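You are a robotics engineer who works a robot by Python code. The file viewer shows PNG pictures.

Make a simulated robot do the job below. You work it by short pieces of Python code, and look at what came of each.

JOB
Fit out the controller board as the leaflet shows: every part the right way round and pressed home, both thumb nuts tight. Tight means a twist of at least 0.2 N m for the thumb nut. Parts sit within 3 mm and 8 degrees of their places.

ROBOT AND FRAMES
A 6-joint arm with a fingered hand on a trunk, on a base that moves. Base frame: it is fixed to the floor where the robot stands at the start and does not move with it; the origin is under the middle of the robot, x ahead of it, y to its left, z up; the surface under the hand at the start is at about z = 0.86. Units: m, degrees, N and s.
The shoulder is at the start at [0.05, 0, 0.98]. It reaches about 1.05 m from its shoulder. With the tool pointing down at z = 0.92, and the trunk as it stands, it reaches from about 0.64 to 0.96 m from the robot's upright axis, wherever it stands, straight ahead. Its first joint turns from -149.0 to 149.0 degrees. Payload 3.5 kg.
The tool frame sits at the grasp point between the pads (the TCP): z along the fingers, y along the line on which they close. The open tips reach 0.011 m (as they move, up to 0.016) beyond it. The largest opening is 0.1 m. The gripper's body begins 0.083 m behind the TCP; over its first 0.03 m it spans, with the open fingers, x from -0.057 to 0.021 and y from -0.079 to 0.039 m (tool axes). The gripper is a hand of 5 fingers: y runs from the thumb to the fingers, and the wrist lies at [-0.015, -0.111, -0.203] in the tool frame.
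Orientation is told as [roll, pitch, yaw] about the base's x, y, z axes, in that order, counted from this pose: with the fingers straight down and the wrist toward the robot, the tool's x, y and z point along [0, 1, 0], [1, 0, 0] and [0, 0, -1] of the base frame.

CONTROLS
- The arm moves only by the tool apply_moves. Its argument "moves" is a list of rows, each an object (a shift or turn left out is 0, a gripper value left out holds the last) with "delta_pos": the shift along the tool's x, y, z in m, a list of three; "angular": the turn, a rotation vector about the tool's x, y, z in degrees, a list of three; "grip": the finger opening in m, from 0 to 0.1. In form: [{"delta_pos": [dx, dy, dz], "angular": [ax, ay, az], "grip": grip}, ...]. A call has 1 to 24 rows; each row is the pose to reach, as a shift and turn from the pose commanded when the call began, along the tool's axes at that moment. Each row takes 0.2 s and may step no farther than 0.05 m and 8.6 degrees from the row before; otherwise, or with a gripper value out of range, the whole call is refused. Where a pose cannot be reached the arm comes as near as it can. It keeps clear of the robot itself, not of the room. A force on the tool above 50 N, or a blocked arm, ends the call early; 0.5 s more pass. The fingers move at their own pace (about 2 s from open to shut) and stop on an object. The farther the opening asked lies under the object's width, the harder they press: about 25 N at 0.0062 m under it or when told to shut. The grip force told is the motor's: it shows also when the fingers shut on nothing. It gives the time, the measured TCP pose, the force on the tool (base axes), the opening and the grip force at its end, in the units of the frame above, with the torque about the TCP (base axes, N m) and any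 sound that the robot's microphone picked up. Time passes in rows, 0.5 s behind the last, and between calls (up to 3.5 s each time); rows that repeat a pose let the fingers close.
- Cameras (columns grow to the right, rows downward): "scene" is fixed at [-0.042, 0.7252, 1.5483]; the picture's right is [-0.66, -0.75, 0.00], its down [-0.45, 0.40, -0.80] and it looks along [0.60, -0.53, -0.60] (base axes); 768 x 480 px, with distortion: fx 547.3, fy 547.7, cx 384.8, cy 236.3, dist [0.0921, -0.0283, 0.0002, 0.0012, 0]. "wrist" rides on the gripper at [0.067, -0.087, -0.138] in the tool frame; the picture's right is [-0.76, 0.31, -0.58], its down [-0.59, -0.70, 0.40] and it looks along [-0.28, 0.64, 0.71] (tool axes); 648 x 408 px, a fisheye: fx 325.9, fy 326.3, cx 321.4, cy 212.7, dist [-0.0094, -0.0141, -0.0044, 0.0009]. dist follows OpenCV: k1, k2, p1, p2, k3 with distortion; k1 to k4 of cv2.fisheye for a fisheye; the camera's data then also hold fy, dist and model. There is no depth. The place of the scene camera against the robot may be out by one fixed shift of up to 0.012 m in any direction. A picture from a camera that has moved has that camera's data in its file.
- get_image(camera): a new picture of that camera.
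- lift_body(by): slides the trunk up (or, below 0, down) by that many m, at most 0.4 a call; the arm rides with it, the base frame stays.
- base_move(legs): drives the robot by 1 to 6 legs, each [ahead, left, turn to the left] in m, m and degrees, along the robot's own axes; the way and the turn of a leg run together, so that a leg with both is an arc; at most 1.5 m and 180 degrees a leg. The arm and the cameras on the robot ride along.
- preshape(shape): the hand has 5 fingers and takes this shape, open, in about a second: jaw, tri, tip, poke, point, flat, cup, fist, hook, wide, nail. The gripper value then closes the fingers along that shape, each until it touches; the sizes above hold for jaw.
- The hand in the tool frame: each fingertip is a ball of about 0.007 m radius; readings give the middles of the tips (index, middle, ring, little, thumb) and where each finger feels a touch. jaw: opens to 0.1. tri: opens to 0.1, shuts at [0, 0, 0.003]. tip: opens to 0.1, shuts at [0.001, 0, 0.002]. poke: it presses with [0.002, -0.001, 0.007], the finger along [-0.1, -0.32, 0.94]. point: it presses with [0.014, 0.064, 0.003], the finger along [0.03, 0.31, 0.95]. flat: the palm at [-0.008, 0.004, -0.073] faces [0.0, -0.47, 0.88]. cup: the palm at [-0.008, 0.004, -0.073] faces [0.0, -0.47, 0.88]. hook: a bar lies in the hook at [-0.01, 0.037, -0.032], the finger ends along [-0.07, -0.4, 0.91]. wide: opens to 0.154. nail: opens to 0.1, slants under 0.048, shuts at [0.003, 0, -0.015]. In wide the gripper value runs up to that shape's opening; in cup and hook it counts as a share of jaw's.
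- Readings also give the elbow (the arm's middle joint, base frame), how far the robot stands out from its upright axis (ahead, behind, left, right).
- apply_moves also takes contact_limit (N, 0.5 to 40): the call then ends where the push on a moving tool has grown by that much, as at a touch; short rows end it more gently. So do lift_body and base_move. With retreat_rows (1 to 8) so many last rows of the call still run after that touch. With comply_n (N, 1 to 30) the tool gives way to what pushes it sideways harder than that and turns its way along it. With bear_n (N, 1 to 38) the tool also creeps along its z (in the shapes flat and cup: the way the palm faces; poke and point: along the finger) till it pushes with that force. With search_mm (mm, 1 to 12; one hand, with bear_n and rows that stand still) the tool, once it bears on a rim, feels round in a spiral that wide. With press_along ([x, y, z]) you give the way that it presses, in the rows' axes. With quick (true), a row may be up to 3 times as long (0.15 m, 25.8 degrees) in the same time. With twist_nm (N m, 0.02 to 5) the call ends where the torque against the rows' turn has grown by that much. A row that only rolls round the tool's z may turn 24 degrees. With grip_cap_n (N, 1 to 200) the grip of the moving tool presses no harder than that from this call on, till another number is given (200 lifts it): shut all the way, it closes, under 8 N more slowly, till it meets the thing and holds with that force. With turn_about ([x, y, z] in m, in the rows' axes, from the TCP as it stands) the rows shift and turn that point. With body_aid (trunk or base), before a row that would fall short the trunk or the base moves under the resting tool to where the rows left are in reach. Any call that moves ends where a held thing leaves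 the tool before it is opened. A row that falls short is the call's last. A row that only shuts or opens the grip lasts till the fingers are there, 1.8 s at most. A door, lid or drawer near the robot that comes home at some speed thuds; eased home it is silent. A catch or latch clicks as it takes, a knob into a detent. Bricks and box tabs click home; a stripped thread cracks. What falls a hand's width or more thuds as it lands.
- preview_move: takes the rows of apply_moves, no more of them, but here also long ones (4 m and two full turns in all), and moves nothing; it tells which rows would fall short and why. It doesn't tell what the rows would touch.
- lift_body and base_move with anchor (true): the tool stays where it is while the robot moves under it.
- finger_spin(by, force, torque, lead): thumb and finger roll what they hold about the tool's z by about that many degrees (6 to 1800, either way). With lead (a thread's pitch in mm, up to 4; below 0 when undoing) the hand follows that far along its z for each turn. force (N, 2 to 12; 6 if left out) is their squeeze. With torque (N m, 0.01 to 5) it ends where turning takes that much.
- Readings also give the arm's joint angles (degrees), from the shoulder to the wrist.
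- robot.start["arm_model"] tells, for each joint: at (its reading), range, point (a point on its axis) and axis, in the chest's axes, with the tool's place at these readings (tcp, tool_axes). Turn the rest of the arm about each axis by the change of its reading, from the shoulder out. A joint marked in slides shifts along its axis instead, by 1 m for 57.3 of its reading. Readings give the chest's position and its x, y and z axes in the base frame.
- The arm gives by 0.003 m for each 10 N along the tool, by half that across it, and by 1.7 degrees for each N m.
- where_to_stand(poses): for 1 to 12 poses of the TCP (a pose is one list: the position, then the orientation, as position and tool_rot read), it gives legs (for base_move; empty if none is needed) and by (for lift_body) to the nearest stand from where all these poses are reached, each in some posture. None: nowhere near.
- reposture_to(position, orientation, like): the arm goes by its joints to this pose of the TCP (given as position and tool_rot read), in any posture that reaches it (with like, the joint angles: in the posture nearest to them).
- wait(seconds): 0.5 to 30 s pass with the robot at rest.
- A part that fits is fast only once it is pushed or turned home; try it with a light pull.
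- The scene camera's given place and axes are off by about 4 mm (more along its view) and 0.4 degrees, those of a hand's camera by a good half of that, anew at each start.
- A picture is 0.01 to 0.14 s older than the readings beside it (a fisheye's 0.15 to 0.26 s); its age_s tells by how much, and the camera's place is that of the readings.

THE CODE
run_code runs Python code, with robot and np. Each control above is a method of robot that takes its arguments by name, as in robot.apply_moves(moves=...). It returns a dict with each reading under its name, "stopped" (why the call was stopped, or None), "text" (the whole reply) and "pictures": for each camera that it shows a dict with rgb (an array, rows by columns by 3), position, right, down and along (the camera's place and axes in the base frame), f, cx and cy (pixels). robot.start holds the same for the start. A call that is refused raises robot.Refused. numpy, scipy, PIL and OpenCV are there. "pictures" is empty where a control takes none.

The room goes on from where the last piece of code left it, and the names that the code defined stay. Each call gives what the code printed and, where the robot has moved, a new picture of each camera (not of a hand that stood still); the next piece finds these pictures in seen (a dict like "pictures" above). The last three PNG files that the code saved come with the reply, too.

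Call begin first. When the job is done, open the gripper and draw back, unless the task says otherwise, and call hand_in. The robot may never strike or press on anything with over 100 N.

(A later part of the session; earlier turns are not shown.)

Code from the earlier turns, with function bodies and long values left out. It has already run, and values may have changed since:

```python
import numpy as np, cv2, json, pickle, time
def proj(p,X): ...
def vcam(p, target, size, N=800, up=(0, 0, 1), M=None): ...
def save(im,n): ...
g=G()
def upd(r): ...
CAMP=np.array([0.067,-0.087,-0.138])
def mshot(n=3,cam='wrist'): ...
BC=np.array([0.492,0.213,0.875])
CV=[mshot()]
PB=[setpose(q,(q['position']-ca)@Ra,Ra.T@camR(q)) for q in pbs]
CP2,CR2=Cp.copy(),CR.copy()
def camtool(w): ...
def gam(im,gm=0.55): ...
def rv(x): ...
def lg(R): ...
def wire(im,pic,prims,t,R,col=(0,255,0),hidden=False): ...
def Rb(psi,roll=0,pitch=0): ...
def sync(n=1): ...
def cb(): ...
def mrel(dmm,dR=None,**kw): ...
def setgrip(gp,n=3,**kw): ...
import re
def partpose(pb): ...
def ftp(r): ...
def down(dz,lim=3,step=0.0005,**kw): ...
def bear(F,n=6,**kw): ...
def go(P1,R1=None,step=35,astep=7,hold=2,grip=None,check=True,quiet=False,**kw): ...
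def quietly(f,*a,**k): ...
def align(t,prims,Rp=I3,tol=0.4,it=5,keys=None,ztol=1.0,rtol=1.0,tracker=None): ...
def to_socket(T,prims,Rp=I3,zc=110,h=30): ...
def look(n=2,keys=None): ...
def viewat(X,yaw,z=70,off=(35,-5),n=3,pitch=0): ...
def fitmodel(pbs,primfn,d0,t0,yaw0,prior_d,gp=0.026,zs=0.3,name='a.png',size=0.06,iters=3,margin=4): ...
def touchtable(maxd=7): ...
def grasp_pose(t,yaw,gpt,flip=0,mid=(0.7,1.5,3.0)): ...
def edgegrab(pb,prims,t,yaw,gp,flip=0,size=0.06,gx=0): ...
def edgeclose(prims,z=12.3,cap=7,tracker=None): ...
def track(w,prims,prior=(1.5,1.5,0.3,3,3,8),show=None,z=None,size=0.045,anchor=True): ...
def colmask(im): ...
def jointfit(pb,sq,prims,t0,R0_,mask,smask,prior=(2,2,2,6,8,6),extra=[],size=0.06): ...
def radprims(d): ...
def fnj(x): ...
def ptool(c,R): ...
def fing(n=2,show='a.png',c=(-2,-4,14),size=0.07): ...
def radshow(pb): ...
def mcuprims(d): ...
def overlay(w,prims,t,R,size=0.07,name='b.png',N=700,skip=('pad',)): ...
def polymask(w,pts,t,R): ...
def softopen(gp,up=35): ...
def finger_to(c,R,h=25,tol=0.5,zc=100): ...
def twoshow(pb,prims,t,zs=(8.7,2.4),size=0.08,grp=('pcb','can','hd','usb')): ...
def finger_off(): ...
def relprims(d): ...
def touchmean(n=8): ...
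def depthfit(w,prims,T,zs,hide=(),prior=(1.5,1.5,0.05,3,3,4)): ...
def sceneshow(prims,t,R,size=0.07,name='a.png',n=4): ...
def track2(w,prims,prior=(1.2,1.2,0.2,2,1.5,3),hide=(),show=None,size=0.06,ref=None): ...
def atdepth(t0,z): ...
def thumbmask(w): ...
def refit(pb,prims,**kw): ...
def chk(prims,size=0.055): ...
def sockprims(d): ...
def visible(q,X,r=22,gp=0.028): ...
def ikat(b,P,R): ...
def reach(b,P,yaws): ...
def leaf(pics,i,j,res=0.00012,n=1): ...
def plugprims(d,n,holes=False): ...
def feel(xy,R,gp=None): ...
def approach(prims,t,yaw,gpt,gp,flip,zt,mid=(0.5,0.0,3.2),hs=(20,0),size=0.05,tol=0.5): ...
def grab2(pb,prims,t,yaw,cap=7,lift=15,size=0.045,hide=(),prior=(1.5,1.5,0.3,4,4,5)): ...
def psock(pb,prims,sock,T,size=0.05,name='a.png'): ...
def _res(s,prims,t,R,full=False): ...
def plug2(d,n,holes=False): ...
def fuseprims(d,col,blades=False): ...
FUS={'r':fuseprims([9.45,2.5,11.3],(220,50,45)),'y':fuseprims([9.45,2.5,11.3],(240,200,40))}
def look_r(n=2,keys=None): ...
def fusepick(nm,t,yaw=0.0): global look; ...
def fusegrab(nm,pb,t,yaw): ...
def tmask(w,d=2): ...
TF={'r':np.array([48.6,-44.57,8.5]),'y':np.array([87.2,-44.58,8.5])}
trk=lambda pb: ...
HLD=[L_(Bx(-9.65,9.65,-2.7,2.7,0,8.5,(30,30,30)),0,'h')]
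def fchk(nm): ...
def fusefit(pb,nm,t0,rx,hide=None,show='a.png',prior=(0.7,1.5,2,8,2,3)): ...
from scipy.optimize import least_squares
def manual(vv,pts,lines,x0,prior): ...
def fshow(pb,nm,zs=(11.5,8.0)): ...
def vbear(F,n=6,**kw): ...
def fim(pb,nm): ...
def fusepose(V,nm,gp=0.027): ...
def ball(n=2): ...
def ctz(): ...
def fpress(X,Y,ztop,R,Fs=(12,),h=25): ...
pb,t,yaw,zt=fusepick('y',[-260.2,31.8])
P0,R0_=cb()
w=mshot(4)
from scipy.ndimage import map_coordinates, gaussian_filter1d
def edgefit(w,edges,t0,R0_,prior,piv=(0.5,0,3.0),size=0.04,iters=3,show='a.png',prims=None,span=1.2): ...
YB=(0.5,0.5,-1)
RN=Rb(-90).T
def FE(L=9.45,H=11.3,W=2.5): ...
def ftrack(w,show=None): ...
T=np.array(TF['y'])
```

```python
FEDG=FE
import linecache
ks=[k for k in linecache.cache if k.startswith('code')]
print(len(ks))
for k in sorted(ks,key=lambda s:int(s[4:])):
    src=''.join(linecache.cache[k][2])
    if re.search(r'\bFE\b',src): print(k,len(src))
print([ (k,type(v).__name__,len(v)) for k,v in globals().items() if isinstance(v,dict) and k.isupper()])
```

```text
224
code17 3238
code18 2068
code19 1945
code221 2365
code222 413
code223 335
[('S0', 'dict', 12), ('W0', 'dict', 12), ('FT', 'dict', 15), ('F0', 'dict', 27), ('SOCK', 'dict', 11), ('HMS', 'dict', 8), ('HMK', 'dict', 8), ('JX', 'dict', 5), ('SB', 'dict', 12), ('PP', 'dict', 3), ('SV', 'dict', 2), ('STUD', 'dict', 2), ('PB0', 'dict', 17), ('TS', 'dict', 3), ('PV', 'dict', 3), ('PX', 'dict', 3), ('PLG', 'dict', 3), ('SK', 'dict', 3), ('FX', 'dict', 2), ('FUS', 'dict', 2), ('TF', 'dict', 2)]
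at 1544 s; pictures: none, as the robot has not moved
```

```python
import types, copy
ns=dict(globals()); ns['g']=types.SimpleNamespace()
print(BC, len(CV), CAMP, len(PB))
s17=''.join(linecache.cache['code17'][2]); s18=''.join(linecache.cache['code18'][2]); s19=''.join(linecache.cache['code19'][2]).split('def camtool')[0]
import time as _time; ns['time']=_time
exec(s17,ns); exec(s18,ns); exec(s19,ns)
print('CP2 diff',(ns['CP2']-CP2)*1e3, 'PB diff',np.array([(a['position']-b['position'])*1e3 for a,b in zip(ns['PB'],PB)]).round(2)[:5])
```

```text
[0.492 0.213 0.875] 15 [ 0.067 -0.087 -0.138] 15
27 0.02 [ 0.1  0.  -0. ] [-0.01  0.01 -0.  ]
26 0.09 [ 0.6 -0.6  1.5] [-0.18  0.37  0.04]
27 0.1 [-1.2  2.   0.4] [-0.31  0.55 -0.1 ]
27 0.15 [-4.8  2.4 -0.2] [-0.11  0.22  0.02]
1 0.0 [ 34.8 -50.  -10.4] [11.05  7.   -0.74]
27 0.12 [ 1.7 -6.3  0.3] [0.06 0.54 0.16]
27 0.11 [-2.7 -7.1  1.8] [ 0.03  0.25 -0.11]
25 0.14 [-3.7 -6.4  4.1] [-0.13  0.56 -0.1 ]
26 0.18 [-1.2 -3.8  2.4] [-0.5   0.37  0.14]
27 0.14 [ 0.4 -1.   0.9] [-0.37  0.19  0.11]
26 0.16 [-0.8 -6.1  1.1] [0.03 0.14 0.03]
26 0.11 [ 1.1 -2.5  2.3] [-0.35  0.33  0.11]
25 0.16 [-4.3  0.8  0.4] [-0.23 -0.17  0.08]
27 0.18 [-7.5  3.1 -0.3] [ 0.01 -0.2  -0.05]
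25 0.13 [-5.2  3.3  1.2] [-0.04 -0.03  0.03]
26
27 0.13222200058352365
15.157975912094116
he [-5.7138  1.2781 -2.0602 -0.0555 -0.1002 -0.0844] [0.3489 0.5736 1.1702 0.076  0.0473 0.1088]
board [ 4.5694 -5.2826  4.1926  0.0326  0.0939  0.0111  1.0755] [0.6444 0.6465 0.9322 0.0483 0.0474 0.4617 0.0705]
px rms 0.08944489115938623 0.043252433906332044
[[ 0.75  0.05 -0.6  -0.18 -0.2  -0.03  1.17  0.25 -0.24 -0.13 -0.06  0.11]
 [-0.32 -0.17  0.33 -0.02  0.05  0.04  1.01 -1.16  0.44 -0.1  -0.09  0.04]
 [-1.26  0.61 -0.24  0.16  0.17 -0.13  0.29 -1.79  0.32  0.02  0.02 -0.03]
 [-1.07 -0.56 -0.73  0.   -0.01 -0.02  0.75 -0.05  0.43  0.    0.03  0.02]
 [-0.33  1.26  0.   -0.02  0.09 -0.06 -0.12  0.91  0.07  0.05  0.05  0.07]
 [-1.7  -0.71 -0.37  0.11 -0.11  0.12  1.07 -1.04  0.36  0.1   0.04  0.26]
 [-0.46  1.6   1.26 -0.11 -0.11 -0.15  0.63 -1.19 -0.76 -0.14 -0.16 -0.03]
 [ 0.4   0.92  1.63  0.16 -0.07 -0.17  0.48 -0.87  0.35  0.16  0.01 -0.1 ]
 [-0.07  1.13  0.61 -0.04  0.05  0.03  0.14 -0.07 -0.97 -0.09  0.14  0.11]
 [ 0.59  0.3  -0.2  -0.04  0.07 -0.02  0.02  0.18 -0.26 -0.15  0.04  0.18]
 [-2.65 -0.32  0.15  0.09 -0.07 -0.1   0.13  0.33  0.11  0.07 -0.09  0.03]
 [-0.9   0.12  0.53  0.09  0.16 -0.01  0.33 -0.3   0.29 -0.03  0.08 -0.07]
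 [-1.51  1.6  -0.52 -0.15  0.01 -0.01  2.26  0.04 -0.6  -0.03 -0.01  0.  ]
 [-0.22  0.81 -1.08 -0.09 -0.06 -0.08  1.08 -0.42 -0.8  -0.06 -0.14 -0.02]
 [-0.06 -0.47 -0.13  0.07  0.05 -0.01 -0.42 -0.99  0.62  0.09  0.06  0.08]]
[[-0.588   0.4113  0.0432  0.002   0.002  -0.0409]
 [ 0.588  -0.4113 -0.0432 -0.0169 -0.0058  0.0432]] [[0.8998 0.7577 0.7099 0.105  0.1015 0.0734]
 [0.6452 0.7091 0.5051 0.0932 0.083  0.0915]]
[[ -99.94     59.5467    1.0755]
 [ 100.5697   59.9858    1.0755]
 [ 100.708   -59.8289    1.0755]
 [-100.0753  -60.0274    1.0755]
 [ -64.6187   26.6486    0.    ]
 [ -32.1863   26.8076    0.    ]
 [   0.2597   26.8595    0.    ]
 [  32.6383   26.9226    0.    ]
 [  65.0815   27.0464    0.    ]]
[0.4892 0.2337 0.8792] [  0.0328   0.0938 -71.1189]
18.88110114890364
CP2 diff [0. 0. 0.] PB diff [[0. 0. 0.]
 [0. 0. 0.]
 [0. 0. 0.]
 [0. 0. 0.]
 [0. 0. 0.]]
at 1544 s; pictures: none, as the robot has not moved
```

```python
FE=ns['FE']; FE_BACKUP=copy.deepcopy(FE); del ns
def ftrack(w,show=None):
    t,R=edgefit(w,FEDG(),[0.5,-1,11.8],rv([0,0.5,-2.5])@RN,(1,1,0.5,2,1.0,2),piv=(0.5,-1,3),prims=FUS['y'],show=show); g.tH,g.RH=t,R
T=np.array(TF['y'])
pb=look(2); print(pb['ok']); ftrack(pb,'b.png'); print(partpose(pb)[0],lg(partpose(pb)[1]))
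```

```text
True
edgefit dx [ 0.18 -0.09  0.17 -0.1   2.39  0.16] sd [0.21 0.4  0.5  1.59 0.67 0.88] rms 0.17 t [ 1.05 -1.08 11.96] rot [-0.1  2.4  0.2]
[ 90.3346 -42.7079  37.5646] [ 0.1892 -0.1633 -1.2907]
at 1544 s; pictures: b.png
```

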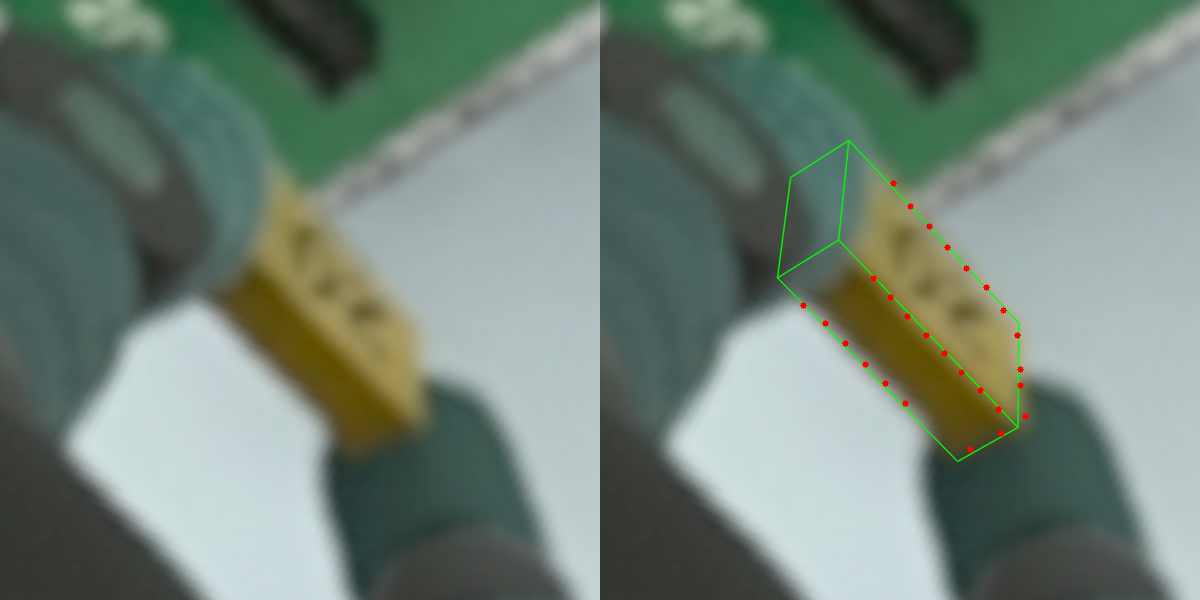

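```python
pb=align(T+[0,0,14],FUS['y'],tracker=ftrack,it=2,rtol=1.5)
pb=align(T+[0,0,8.5],FUS['y'],tracker=ftrack,it=4,rtol=1.5)
ftrack(pb,'b.png'); print(ftp(g.r))
psock(pb,FUS['y'],HLD,T,size=0.04)
```

```text
part err [ -3.16  -1.85 -15.05] [-0.1  0.2  1.3] | in hand [ 1.  -1.1 12. ] [ -2.4   2.1 -92.3]
 part err [ 0.61 -0.08  0.7 ] [-1.3 -0.9  1.3] | in hand [ 1.3 -1.4 11.8] [ -2.4   3.9 -92.3]
 part err [ 0.29  0.69 -0.21] [-1.3 -0.4  1.5] | in hand [ 1.3 -1.2 11.9] [ -2.8   3.5 -92.1]
 part err [ 0.3   0.73 -5.7 ] [-1.1 -0.3  1.6] | in hand [ 1.2 -1.2 11.9] [ -2.7   3.2 -92. ]
 part err [-0.06 -0.8   0.69] [-0.4 -0.3  0.4] | in hand [ 1.3 -1.1 11.9] [ -3.1   3.5 -91.8]
 part err [-0.06 -0.04 -0.56] [-0.7 -1.1 -0.2] | in hand [ 1.3 -1.3 11.7] [ -2.6   4.4 -92.4]
edgefit dx [ 0.24 -0.08 -0.07  1.25  3.89  0.04] sd [0.2  0.38 0.47 1.88 0.7  0.98] rms 0.19 t [ 1.33 -1.27 11.71] rot [1.2 3.9 0. ]
t=1548.6 idx [ 1.2 14.5  2.8] th [ -0.5 -15.1   3.7] gf 7.1 touch [[1.1, 8.9, 2.6], [-0.4, -10.8, 3.6]] F [-0.3, -0.7, -0.3]
at 1549 s; pictures: scene, wrist, b.png, a.png
```

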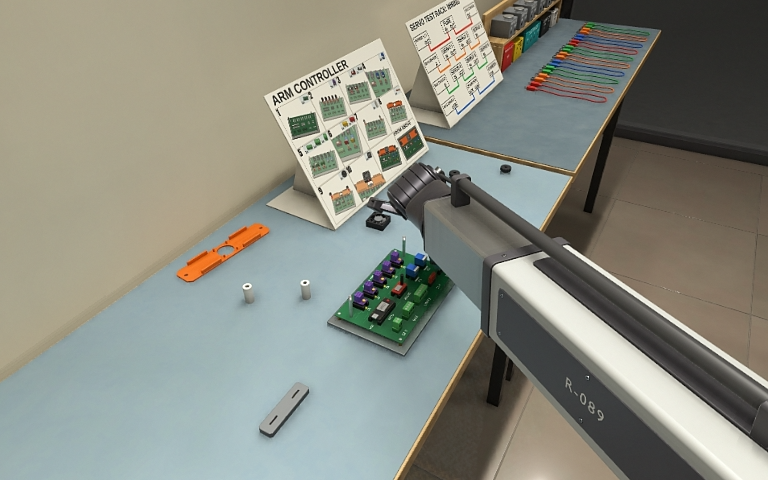

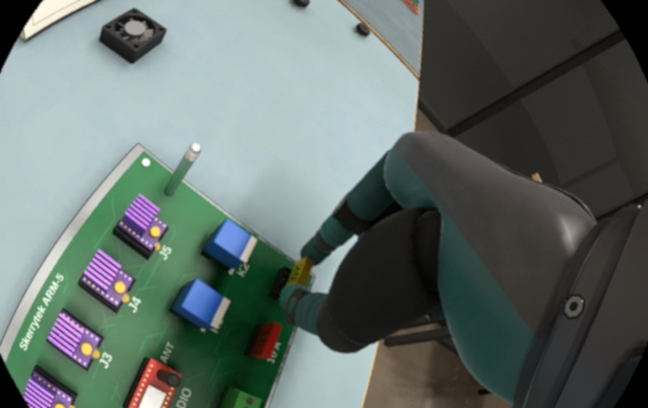

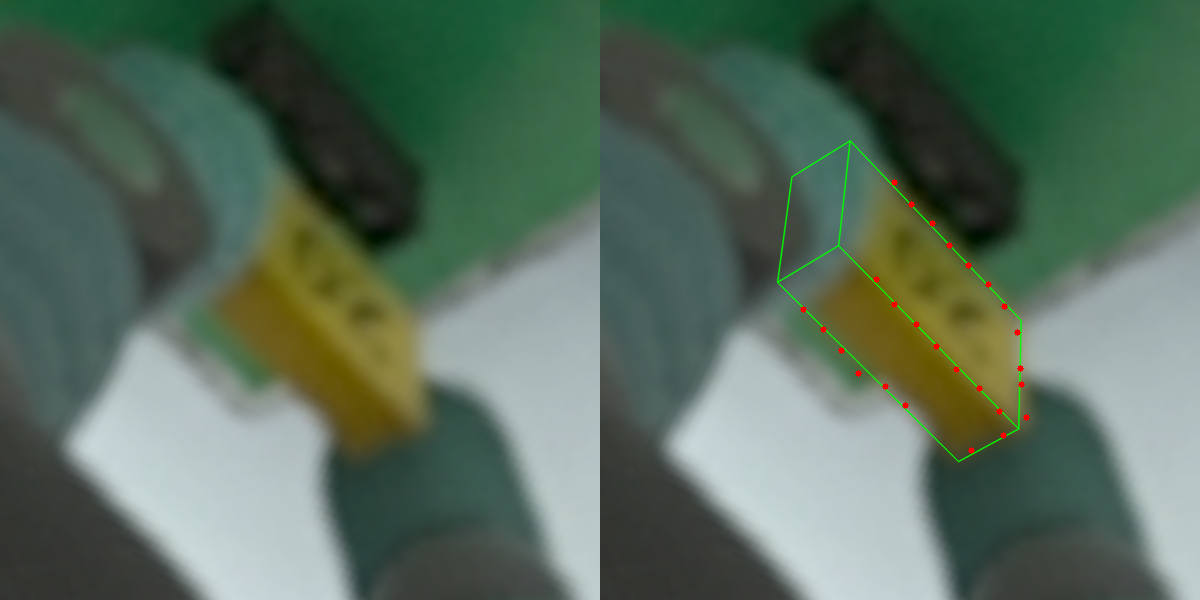

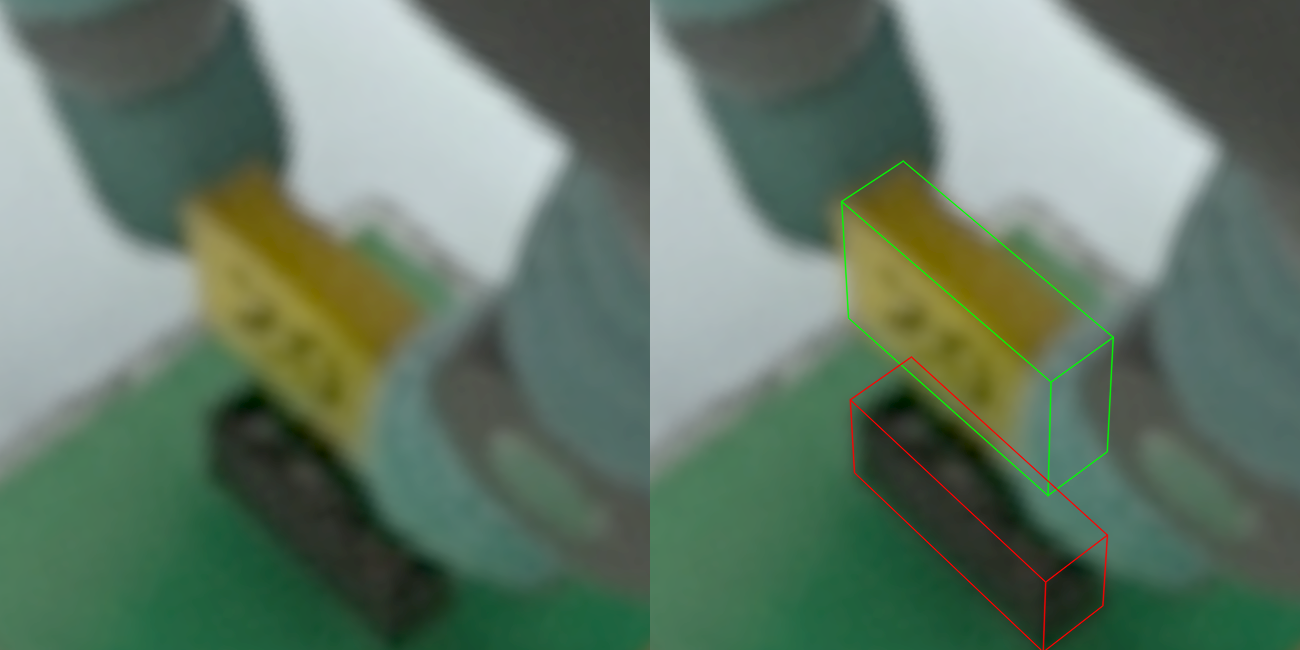

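```python
def fchk(show=None):
    pb=look(2); quietly(ftrack,pb); tp,Rq=partpose(pb); print('  fuse',tp.round(2),lg(Rq).round(1),'in hand',g.tH.round(1),pb['ok']); return pb
r=down(7,lim=1.2,step=0.0004); pb=fchk(); i1=fim(pb,'y')
r=bear(3,5); pb=fchk(); i2=fim(pb,'y')
save(np.hstack([i1,i2]),'b.png'); psock(pb,FUS['y'],HLD,T,size=0.04)
```

```text
stopped: stopped in row 10: the force on the tool changed by as much as was asked; the commanded po
t=1551.2 idx [ 1.2 14.5  2.8] th [ -0.5 -15.1   3.7] gf 7.5 touch [[1.1, 9.4, 3.3], [0.3, -10.4, 3.3]] F [0.1, -0.2, 0.6] Fb [0.2 0.  0.6] []
  fuse [ 87.39 -44.34  14.57] [ 3.2  0.4 -0.5] in hand [ 1.7 -0.7 11.8] True
bear 3 t=1552.3 idx [ 1.2 14.5  2.8] th [ -0.5 -15.1   3.7] gf 6.9 touch [[1.3, 9.4, 3.5], [-0.1, -10.2, 3.0]] F [-0.2, 1.1, 1.4] mean [-0.04, 0.22, 1.88] | []
  fuse [ 87.83 -44.58  13.55] [4.  0.5 0.1] in hand [ 1.6 -0.6 11.7] True
at 1552 s; pictures: scene, wrist, b.png, a.png
```

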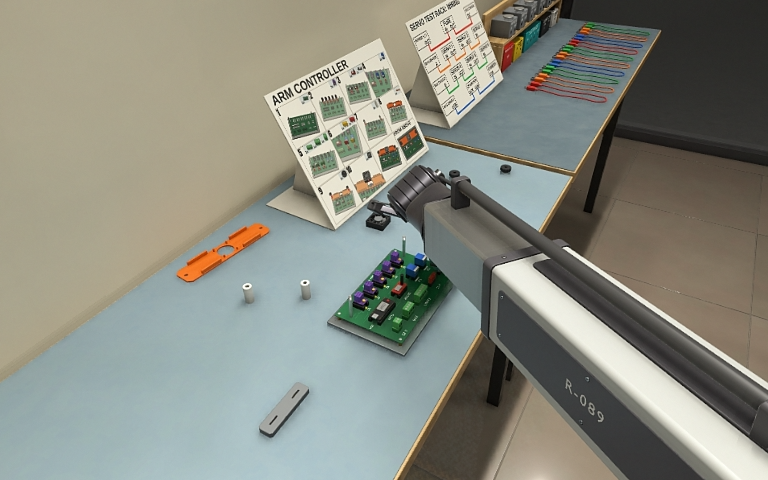

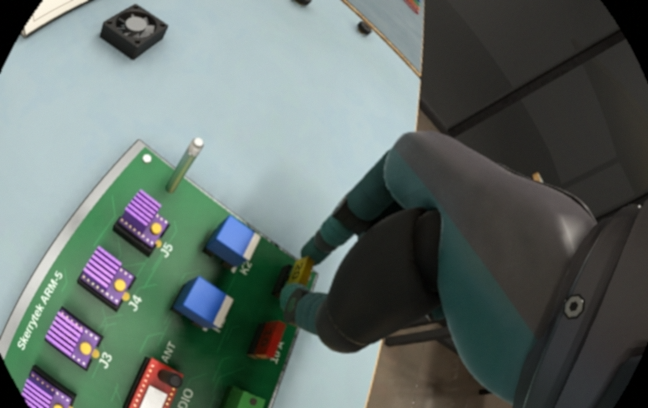

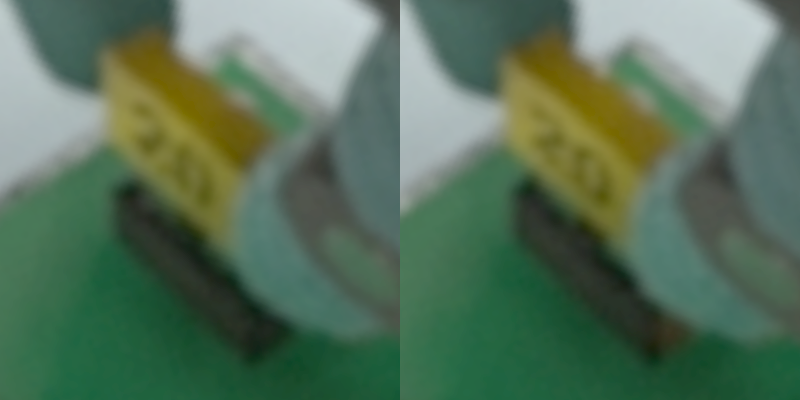

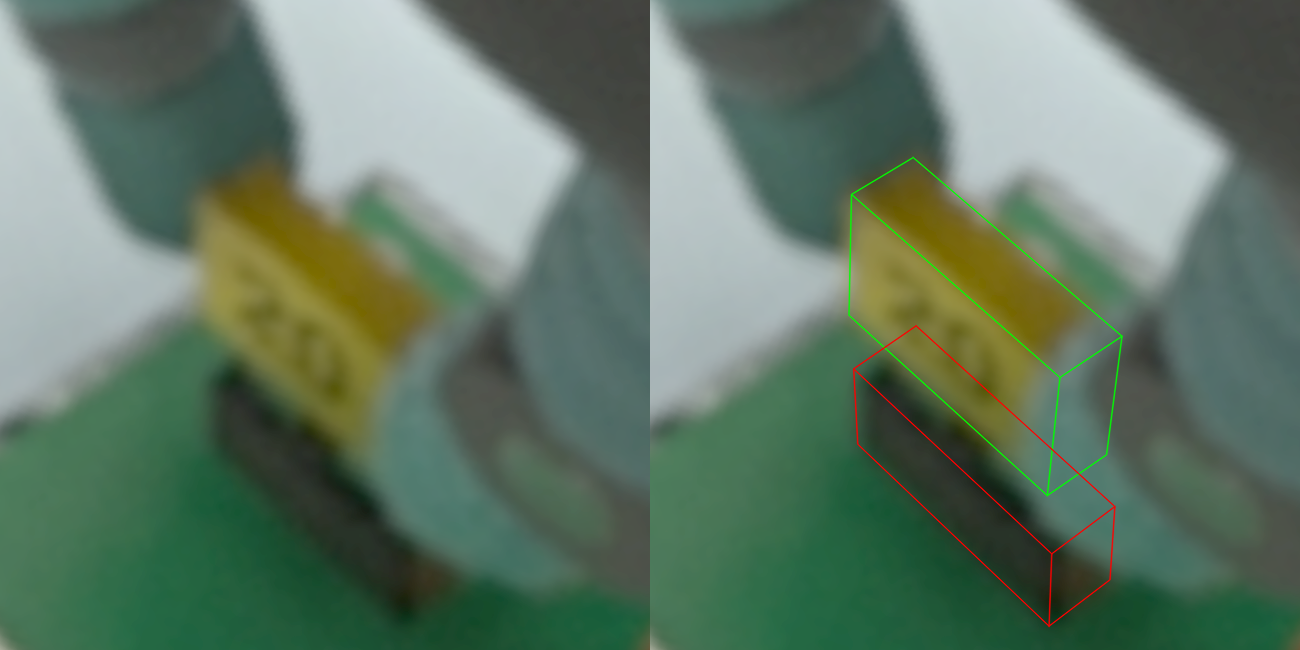

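```python
r=mrel([0,0.8,0],hold=2,quiet=True); pb=fchk(); i1=fim(pb,'y')
r=bear(4,5); pb=fchk(); i2=fim(pb,'y')
save(np.hstack([i1,i2]),'b.png'); psock(pb,FUS['y'],HLD,T,size=0.04)
```

```text
fuse [ 87.98 -44.26  13.37] [2.5 0.4 0.1] in hand [ 1.4 -0.7 11.7] True
bear 4 t=1554.3 idx [ 1.2 14.5  2.8] th [ -0.5 -15.1   3.7] gf 7.8 touch [[1.2, 10.1, 3.2], [-0.3, -9.4, 3.3]] F [-0.2, -0.2, 3.9] mean [-0.69, 1.16, 3.13] | []
  fuse [ 87.89 -44.21  13.04] [ 1.1  0.4 -0.6] in hand [ 1.2 -0.5 11.7] True
at 1554 s; pictures: scene, wrist, b.png, a.png
```

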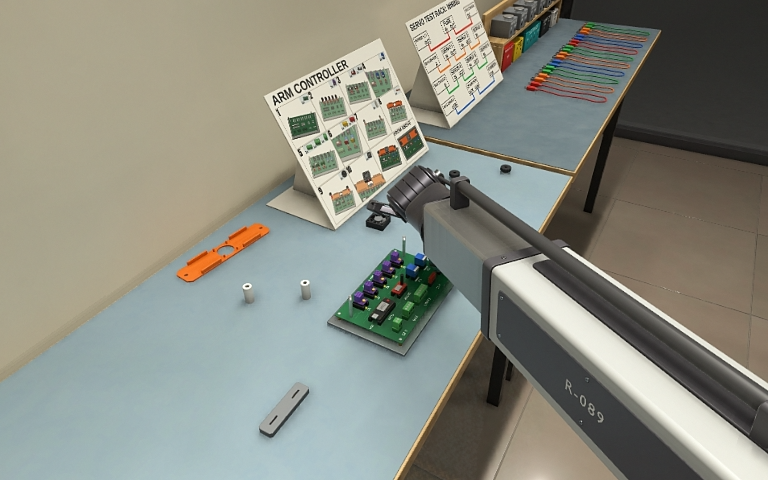

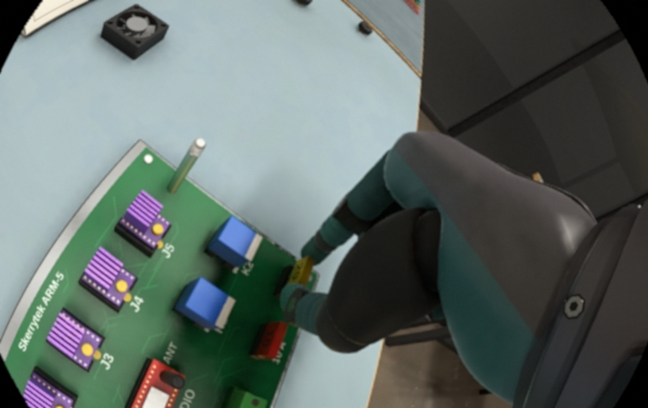

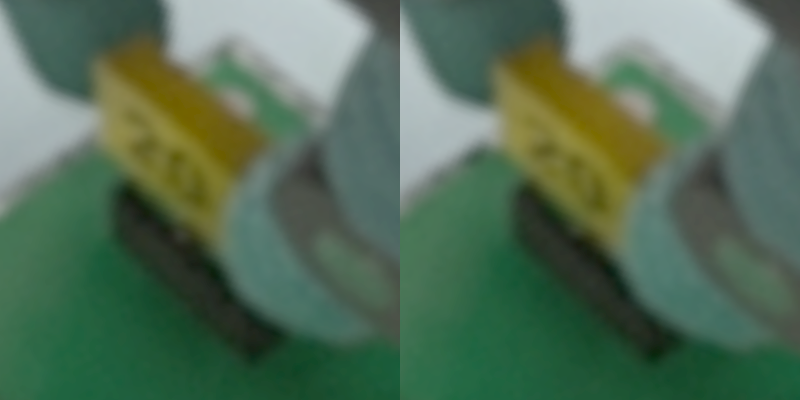

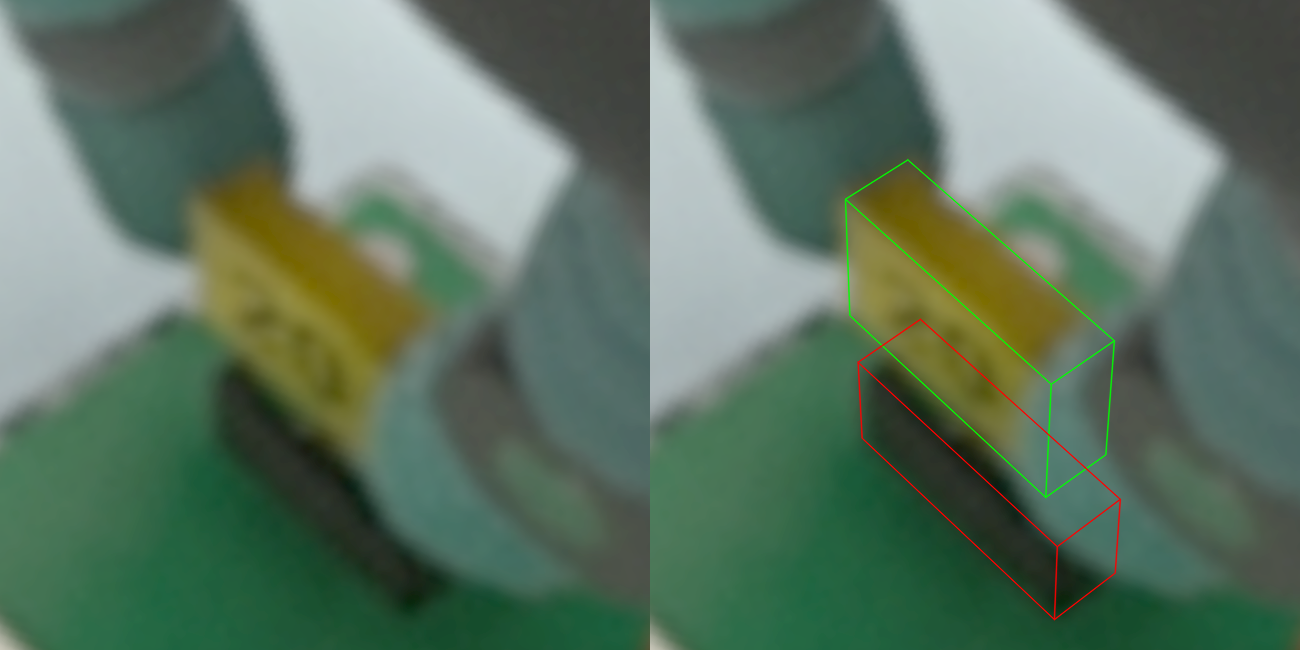

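```python
r=mrel([-0.8,0,0],hold=2,quiet=True); pb=fchk(); i1=fim(pb,'y'); print(ftp(r))
r=bear(6,6); pb=fchk(); i2=fim(pb,'y')
save(np.hstack([i1,i2]),'b.png'); psock(pb,FUS['y'],HLD,T,size=0.04)
```

```text
fuse [ 87.94 -44.41  12.76] [ 0.9  0.  -0.9] in hand [ 1.1 -0.2 11.6] True
t=1554.9 idx [ 1.2 14.5  2.8] th [ -0.5 -15.1   3.7] gf 6.6 touch [[1.0, 9.9, 4.1], [-0.4, -9.8, 2.7]] F [0.0, -0.5, 4.8]
bear 6 t=1556.3 idx [ 1.2 14.5  2.8] th [ -0.5 -15.1   3.7] gf 7.1 touch [[0.9, 10.4, 3.7], [-0.2, -9.0, 2.2]] F [-0.2, 0.5, 6.1] mean [-0.4, -0.09, 5.34] | []
  fuse [ 87.88 -44.72  12.51] [ 1.6 -0.4 -1.2] in hand [ 1.1  0.2 11.2] True
at 1556 s; pictures: scene, wrist, b.png, a.png
```

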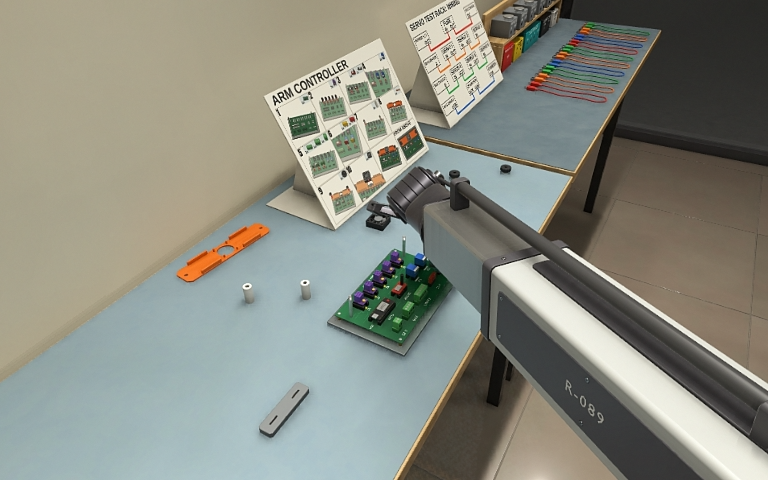

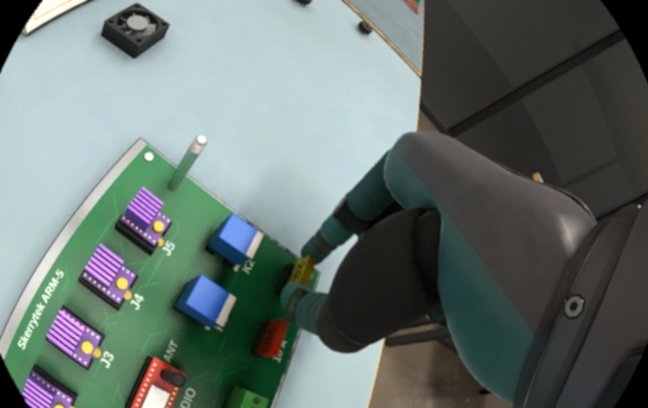

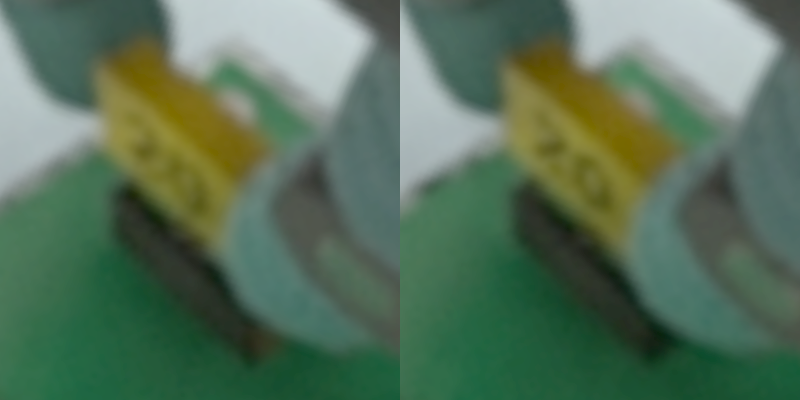

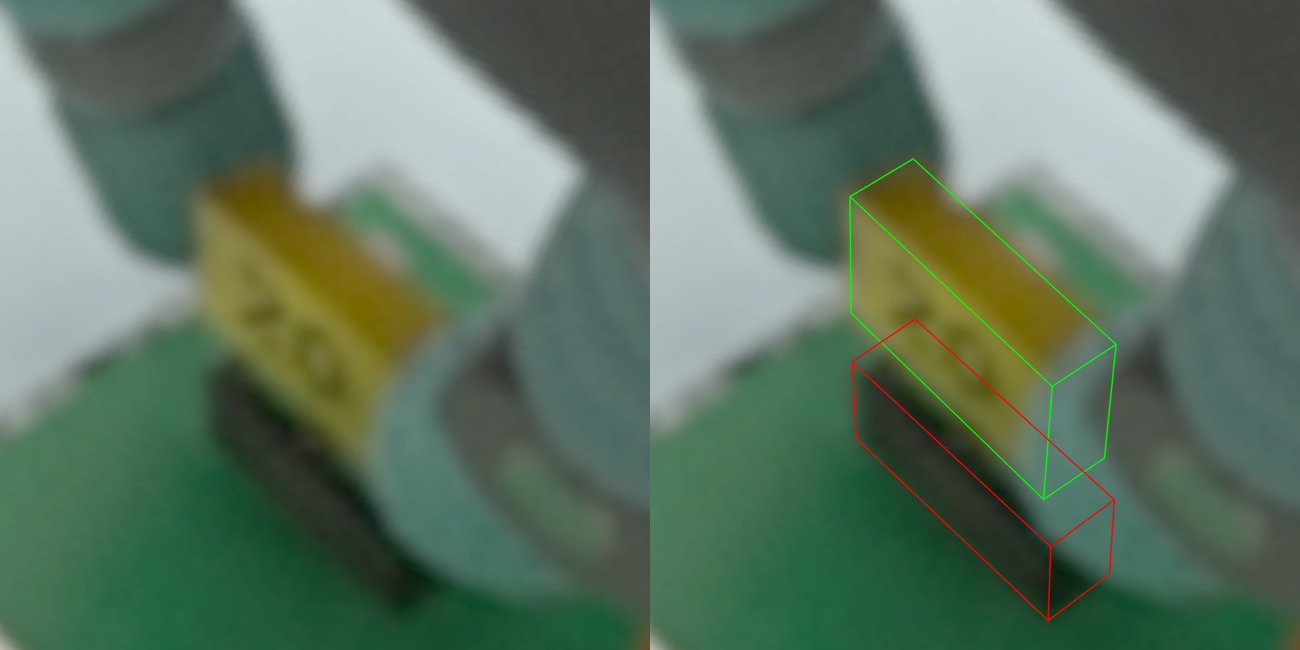

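```python
r=setgrip(0.0,2,grip_cap_n=10)
r=bear(8,6); pb=fchk(); i1=fim(pb,'y')
r=bear(9.5,6); pb=fchk(); i2=fim(pb,'y')
save(np.hstack([i1,i2]),'b.png'); psock(pb,FUS['y'],HLD,T,size=0.04)
```

```text
bear 8 t=1558.3 idx [ 1.2 14.5  2.8] th [  0.7 -14.4   3.1] gf 9.9 touch [[0.7, 10.1, 3.8], [1.4, -9.0, 3.3]] F [-0.3, -0.2, 6.5] mean [-0.35, -0.04, 6.37] | []
  fuse [ 88.54 -44.76  11.04] [-0.2  0.3 -0.5] in hand [ 0.6  0.6 11.4] True
bear 9.5 t=1559.7 idx [ 1.2 14.5  2.8] th [  0.7 -14.    3.5] gf 10.1 touch [[1.0, 10.3, 2.3], [0.8, -9.1, 2.6]] F [-0.4, 0.3, 8.4] mean [-0.15, -0.1, 7.35] | []
  fuse [ 88.42 -45.12   9.53] [-3.   0.3 -0.3] in hand [ 0.4  0.4 10.8] True
at 1560 s; pictures: scene, wrist, b.png, a.png
```

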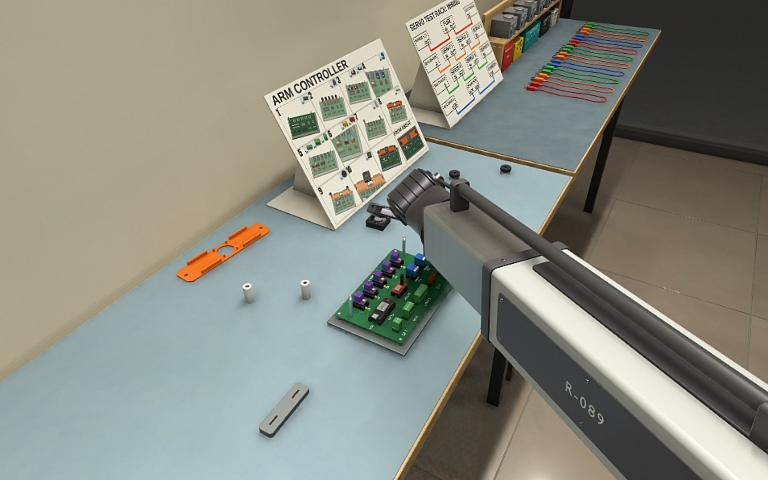

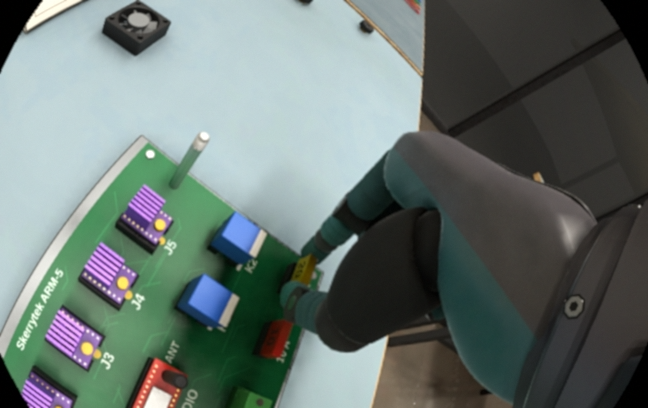

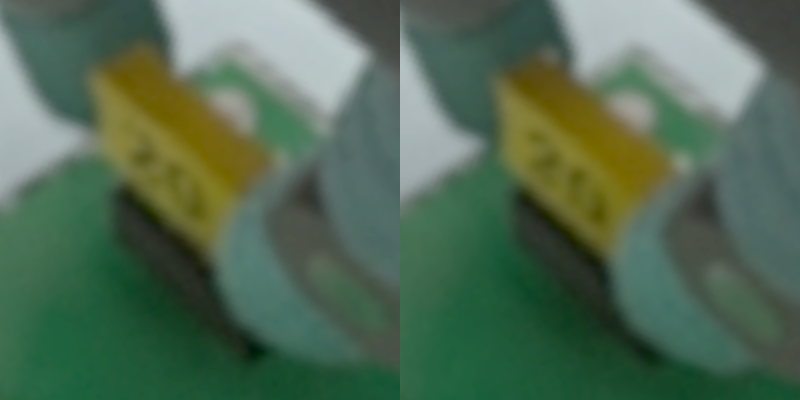

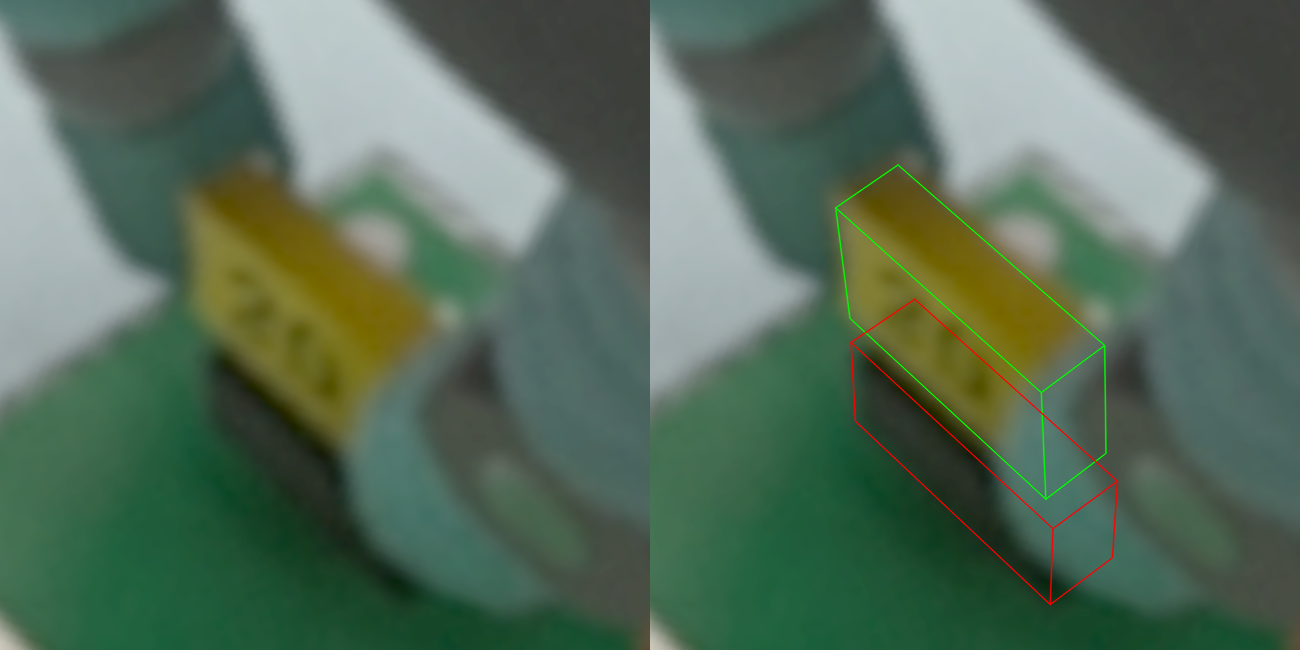

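```python
r=mrel([0,0,1.8],hold=2,quiet=True); print(ftp(r))
for cap in (6,4,2,1): r=setgrip(0.0,3,grip_cap_n=cap)
print(ftp(r))
r=mrel([1.0,0,0],hold=3,quiet=True,grip=0.0225); print(ftp(r))
r=upd(robot.wait(seconds=0.6)); print(ftp(r))
r=mrel([0,0,30],step=0.003,contact_limit=3,quiet=True,grip_cap_n=7); print(r['stopped'],ftp(r))
pb=look(3); fshow(pb,'y',zs=(10.5,8.0))
```

```text
t=1560.4 idx [ 1.2 14.5  2.8] th [  0.7 -14.    3.5] gf 10.4 touch [[1.0, 10.3, 3.0], [1.4, -9.4, 2.4]] F [0.9, 0.4, 5.6]
t=1564.5 idx [ 1.3 14.3  3.3] th [  0.9 -16.3   2.4] gf 0.8 touch [[0.0, 10.3, 2.6], [0.4, -9.6, 2.4]] F [0.8, -0.6, 1.7]
t=1565.8 idx [-0.9 18.1  4.6] th [  0.6 -18.3   3.1] gf 0.0 touch [None, [-0.3, -27.8, -0.7]] F [-0.3, -1.6, 0.6]
t=1566.4 idx [-0.9 18.1  4.6] th [  0.6 -18.3   3.1] gf 0.2 touch [None, [0.1, -29.7, -2.8]] F [0.7, -3.1, 0.7]
None t=1568.9 idx [-0.9 18.1  4.6] th [  0.6 -18.3   3.1] gf 0.0 touch None F [1.0, 0.1, -0.1]
at 1569 s; pictures: scene, wrist, a.png
```

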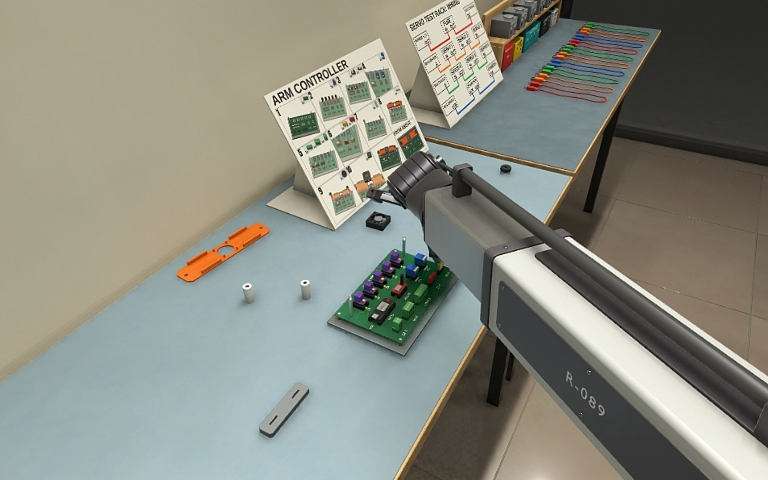

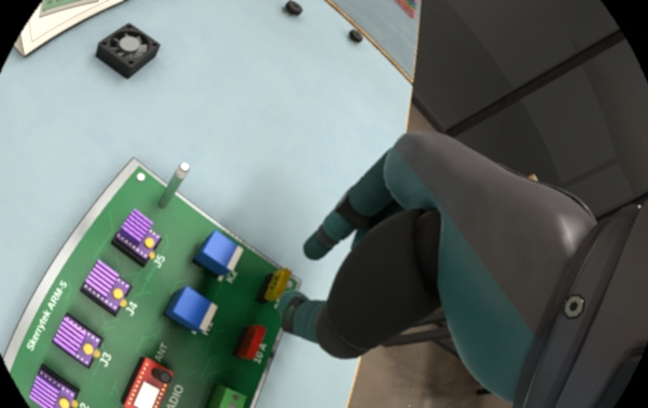

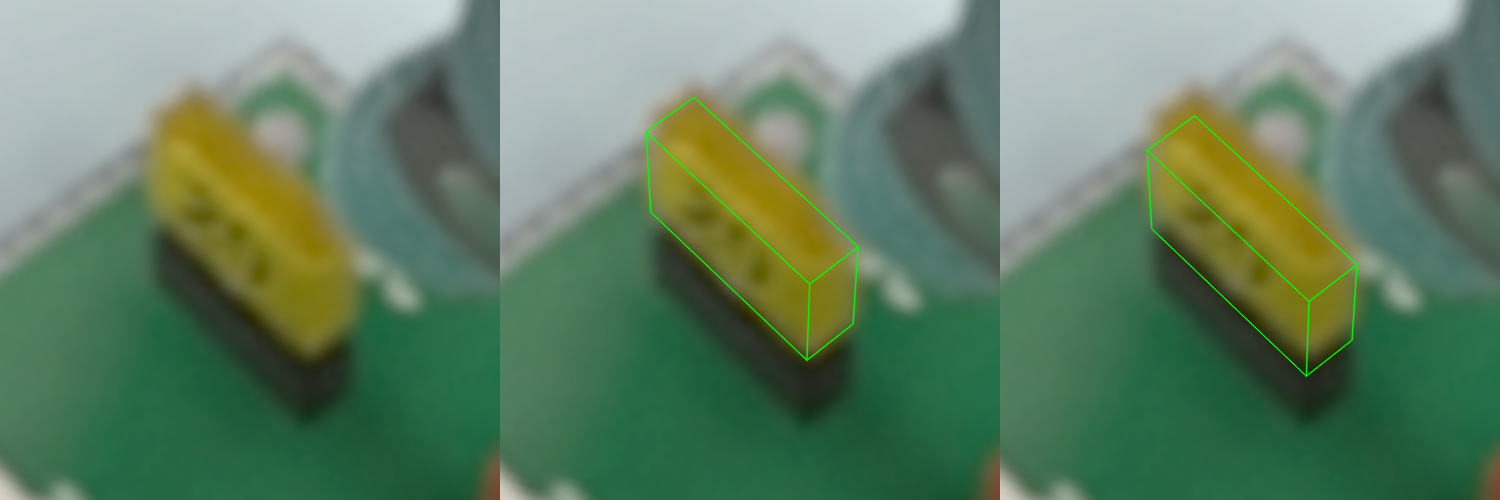

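```python
R=Rb(-90)
pb=finger_to([87.3,-44.55,29.2],R)
r=down(8,lim=1.5,step=0.0005); r=bear(3,4,press_along=[0,0,1]); ctz()
for F in (8,12,16):
    r=bear(F,8,press_along=[0,0,1]); pb=ctz()
    if 'snap' in r['text']: break
r=bear(16,6,press_along=[0,0,1]); pb=ctz()
r=mrel([0,0,8],hold=0,quiet=True,step=0.002); r=mrel([0,0,25],hold=1,quiet=True,step=0.01); sync(1)
```

```text
resync [-1.   3.1 -2.8]
ball [ 87.63 -44.18  33.32] True t=1575.5 idx [13.3 62.3 -3.6] th [ 18.1  30.1 -24.5] gf 0.1 touch None F [0.7, 0.8, -0.4]
stopped: stopped in row 10: the force on the tool changed by as much as was asked; the commanded po
t=1578.0 idx [14.3 62.9 -2.9] th [ 18.1  30.1 -24.5] gf 0.0 touch [[13.9, 64.3, 3.6], None] F [-0.3, 1.2, 1.3] Fb [-1.2  0.1  1.3] []
bear 3 t=1579.1 idx [14.  63.3 -4.5] th [ 18.1  30.1 -24.5] gf 0.0 touch [[13.5, 63.4, 2.1], None] F [0.5, -0.1, 2.0] mean [-0.13, 0.05, 1.16] | []
  ball [ 87.74 -44.21  30.33] contact [ 87.89 -44.71  23.73] True
bear 8 t=1581.0 idx [14.  63.3 -4.5] th [ 18.1  30.1 -24.5] gf 0.1 touch [[13.9, 62.5, 1.0], None] F [0.0, 1.0, 7.5] mean [-0.41, -0.06, 6.3] | []
  ball [ 87.51 -44.11  29.37] contact [ 86.82 -44.19  23.85] True
bear 12 t=1583.1 idx [13.9 61.8 -2.1] th [ 18.1  30.1 -24.5] gf 0.0 touch [[14.4, 62.3, 1.1], None] F [-0.3, -0.4, 8.5] mean [-0.2, -0.06, 9.12] | ['heard: snap']
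  ball [ 86.08 -44.39  23.92] contact [ 86.66 -43.87  20.74] True
bear 16 t=1584.8 idx [14.3 63.7 -3.6] th [ 18.1  30.1 -24.5] gf 0.0 touch [[13.9, 64.0, 0.4], None] F [-0.7, 1.1, 15.6] mean [-0.55, 0.57, 12.88] | []
  ball [ 88.15 -44.1   23.83] contact [ 88.59 -44.47  19.84] True
at 1587 s; pictures: scene, wrist
```

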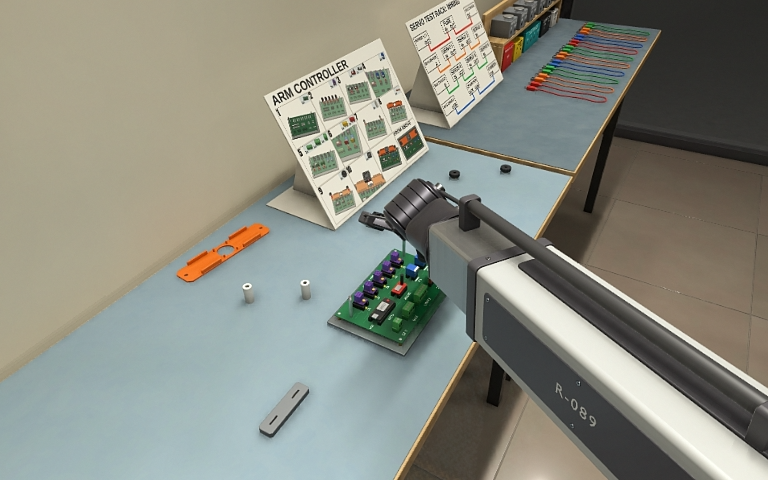

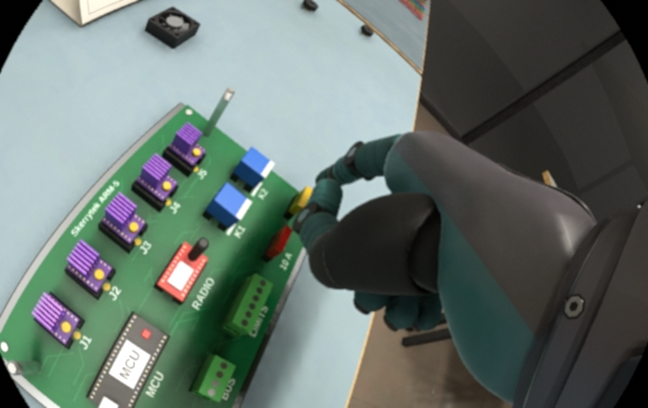

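```python
finger_off()
pb=viewat((68,-44.5),0,z=70,off=(45,30)); V1=pb
save(gam(vcam(pb,np.array([60,-44.5,12])*1e-3,0.09,800)['rgb'],0.6),'a.png')
```

```text
t=1594.8 idx [ 0.3 20.1  4. ] th [  0.3 -20.8   2.8] gf 0.0 touch None F [0.1, 0.2, 0.8]
at 1598 s; pictures: scene, wrist, a.png
```

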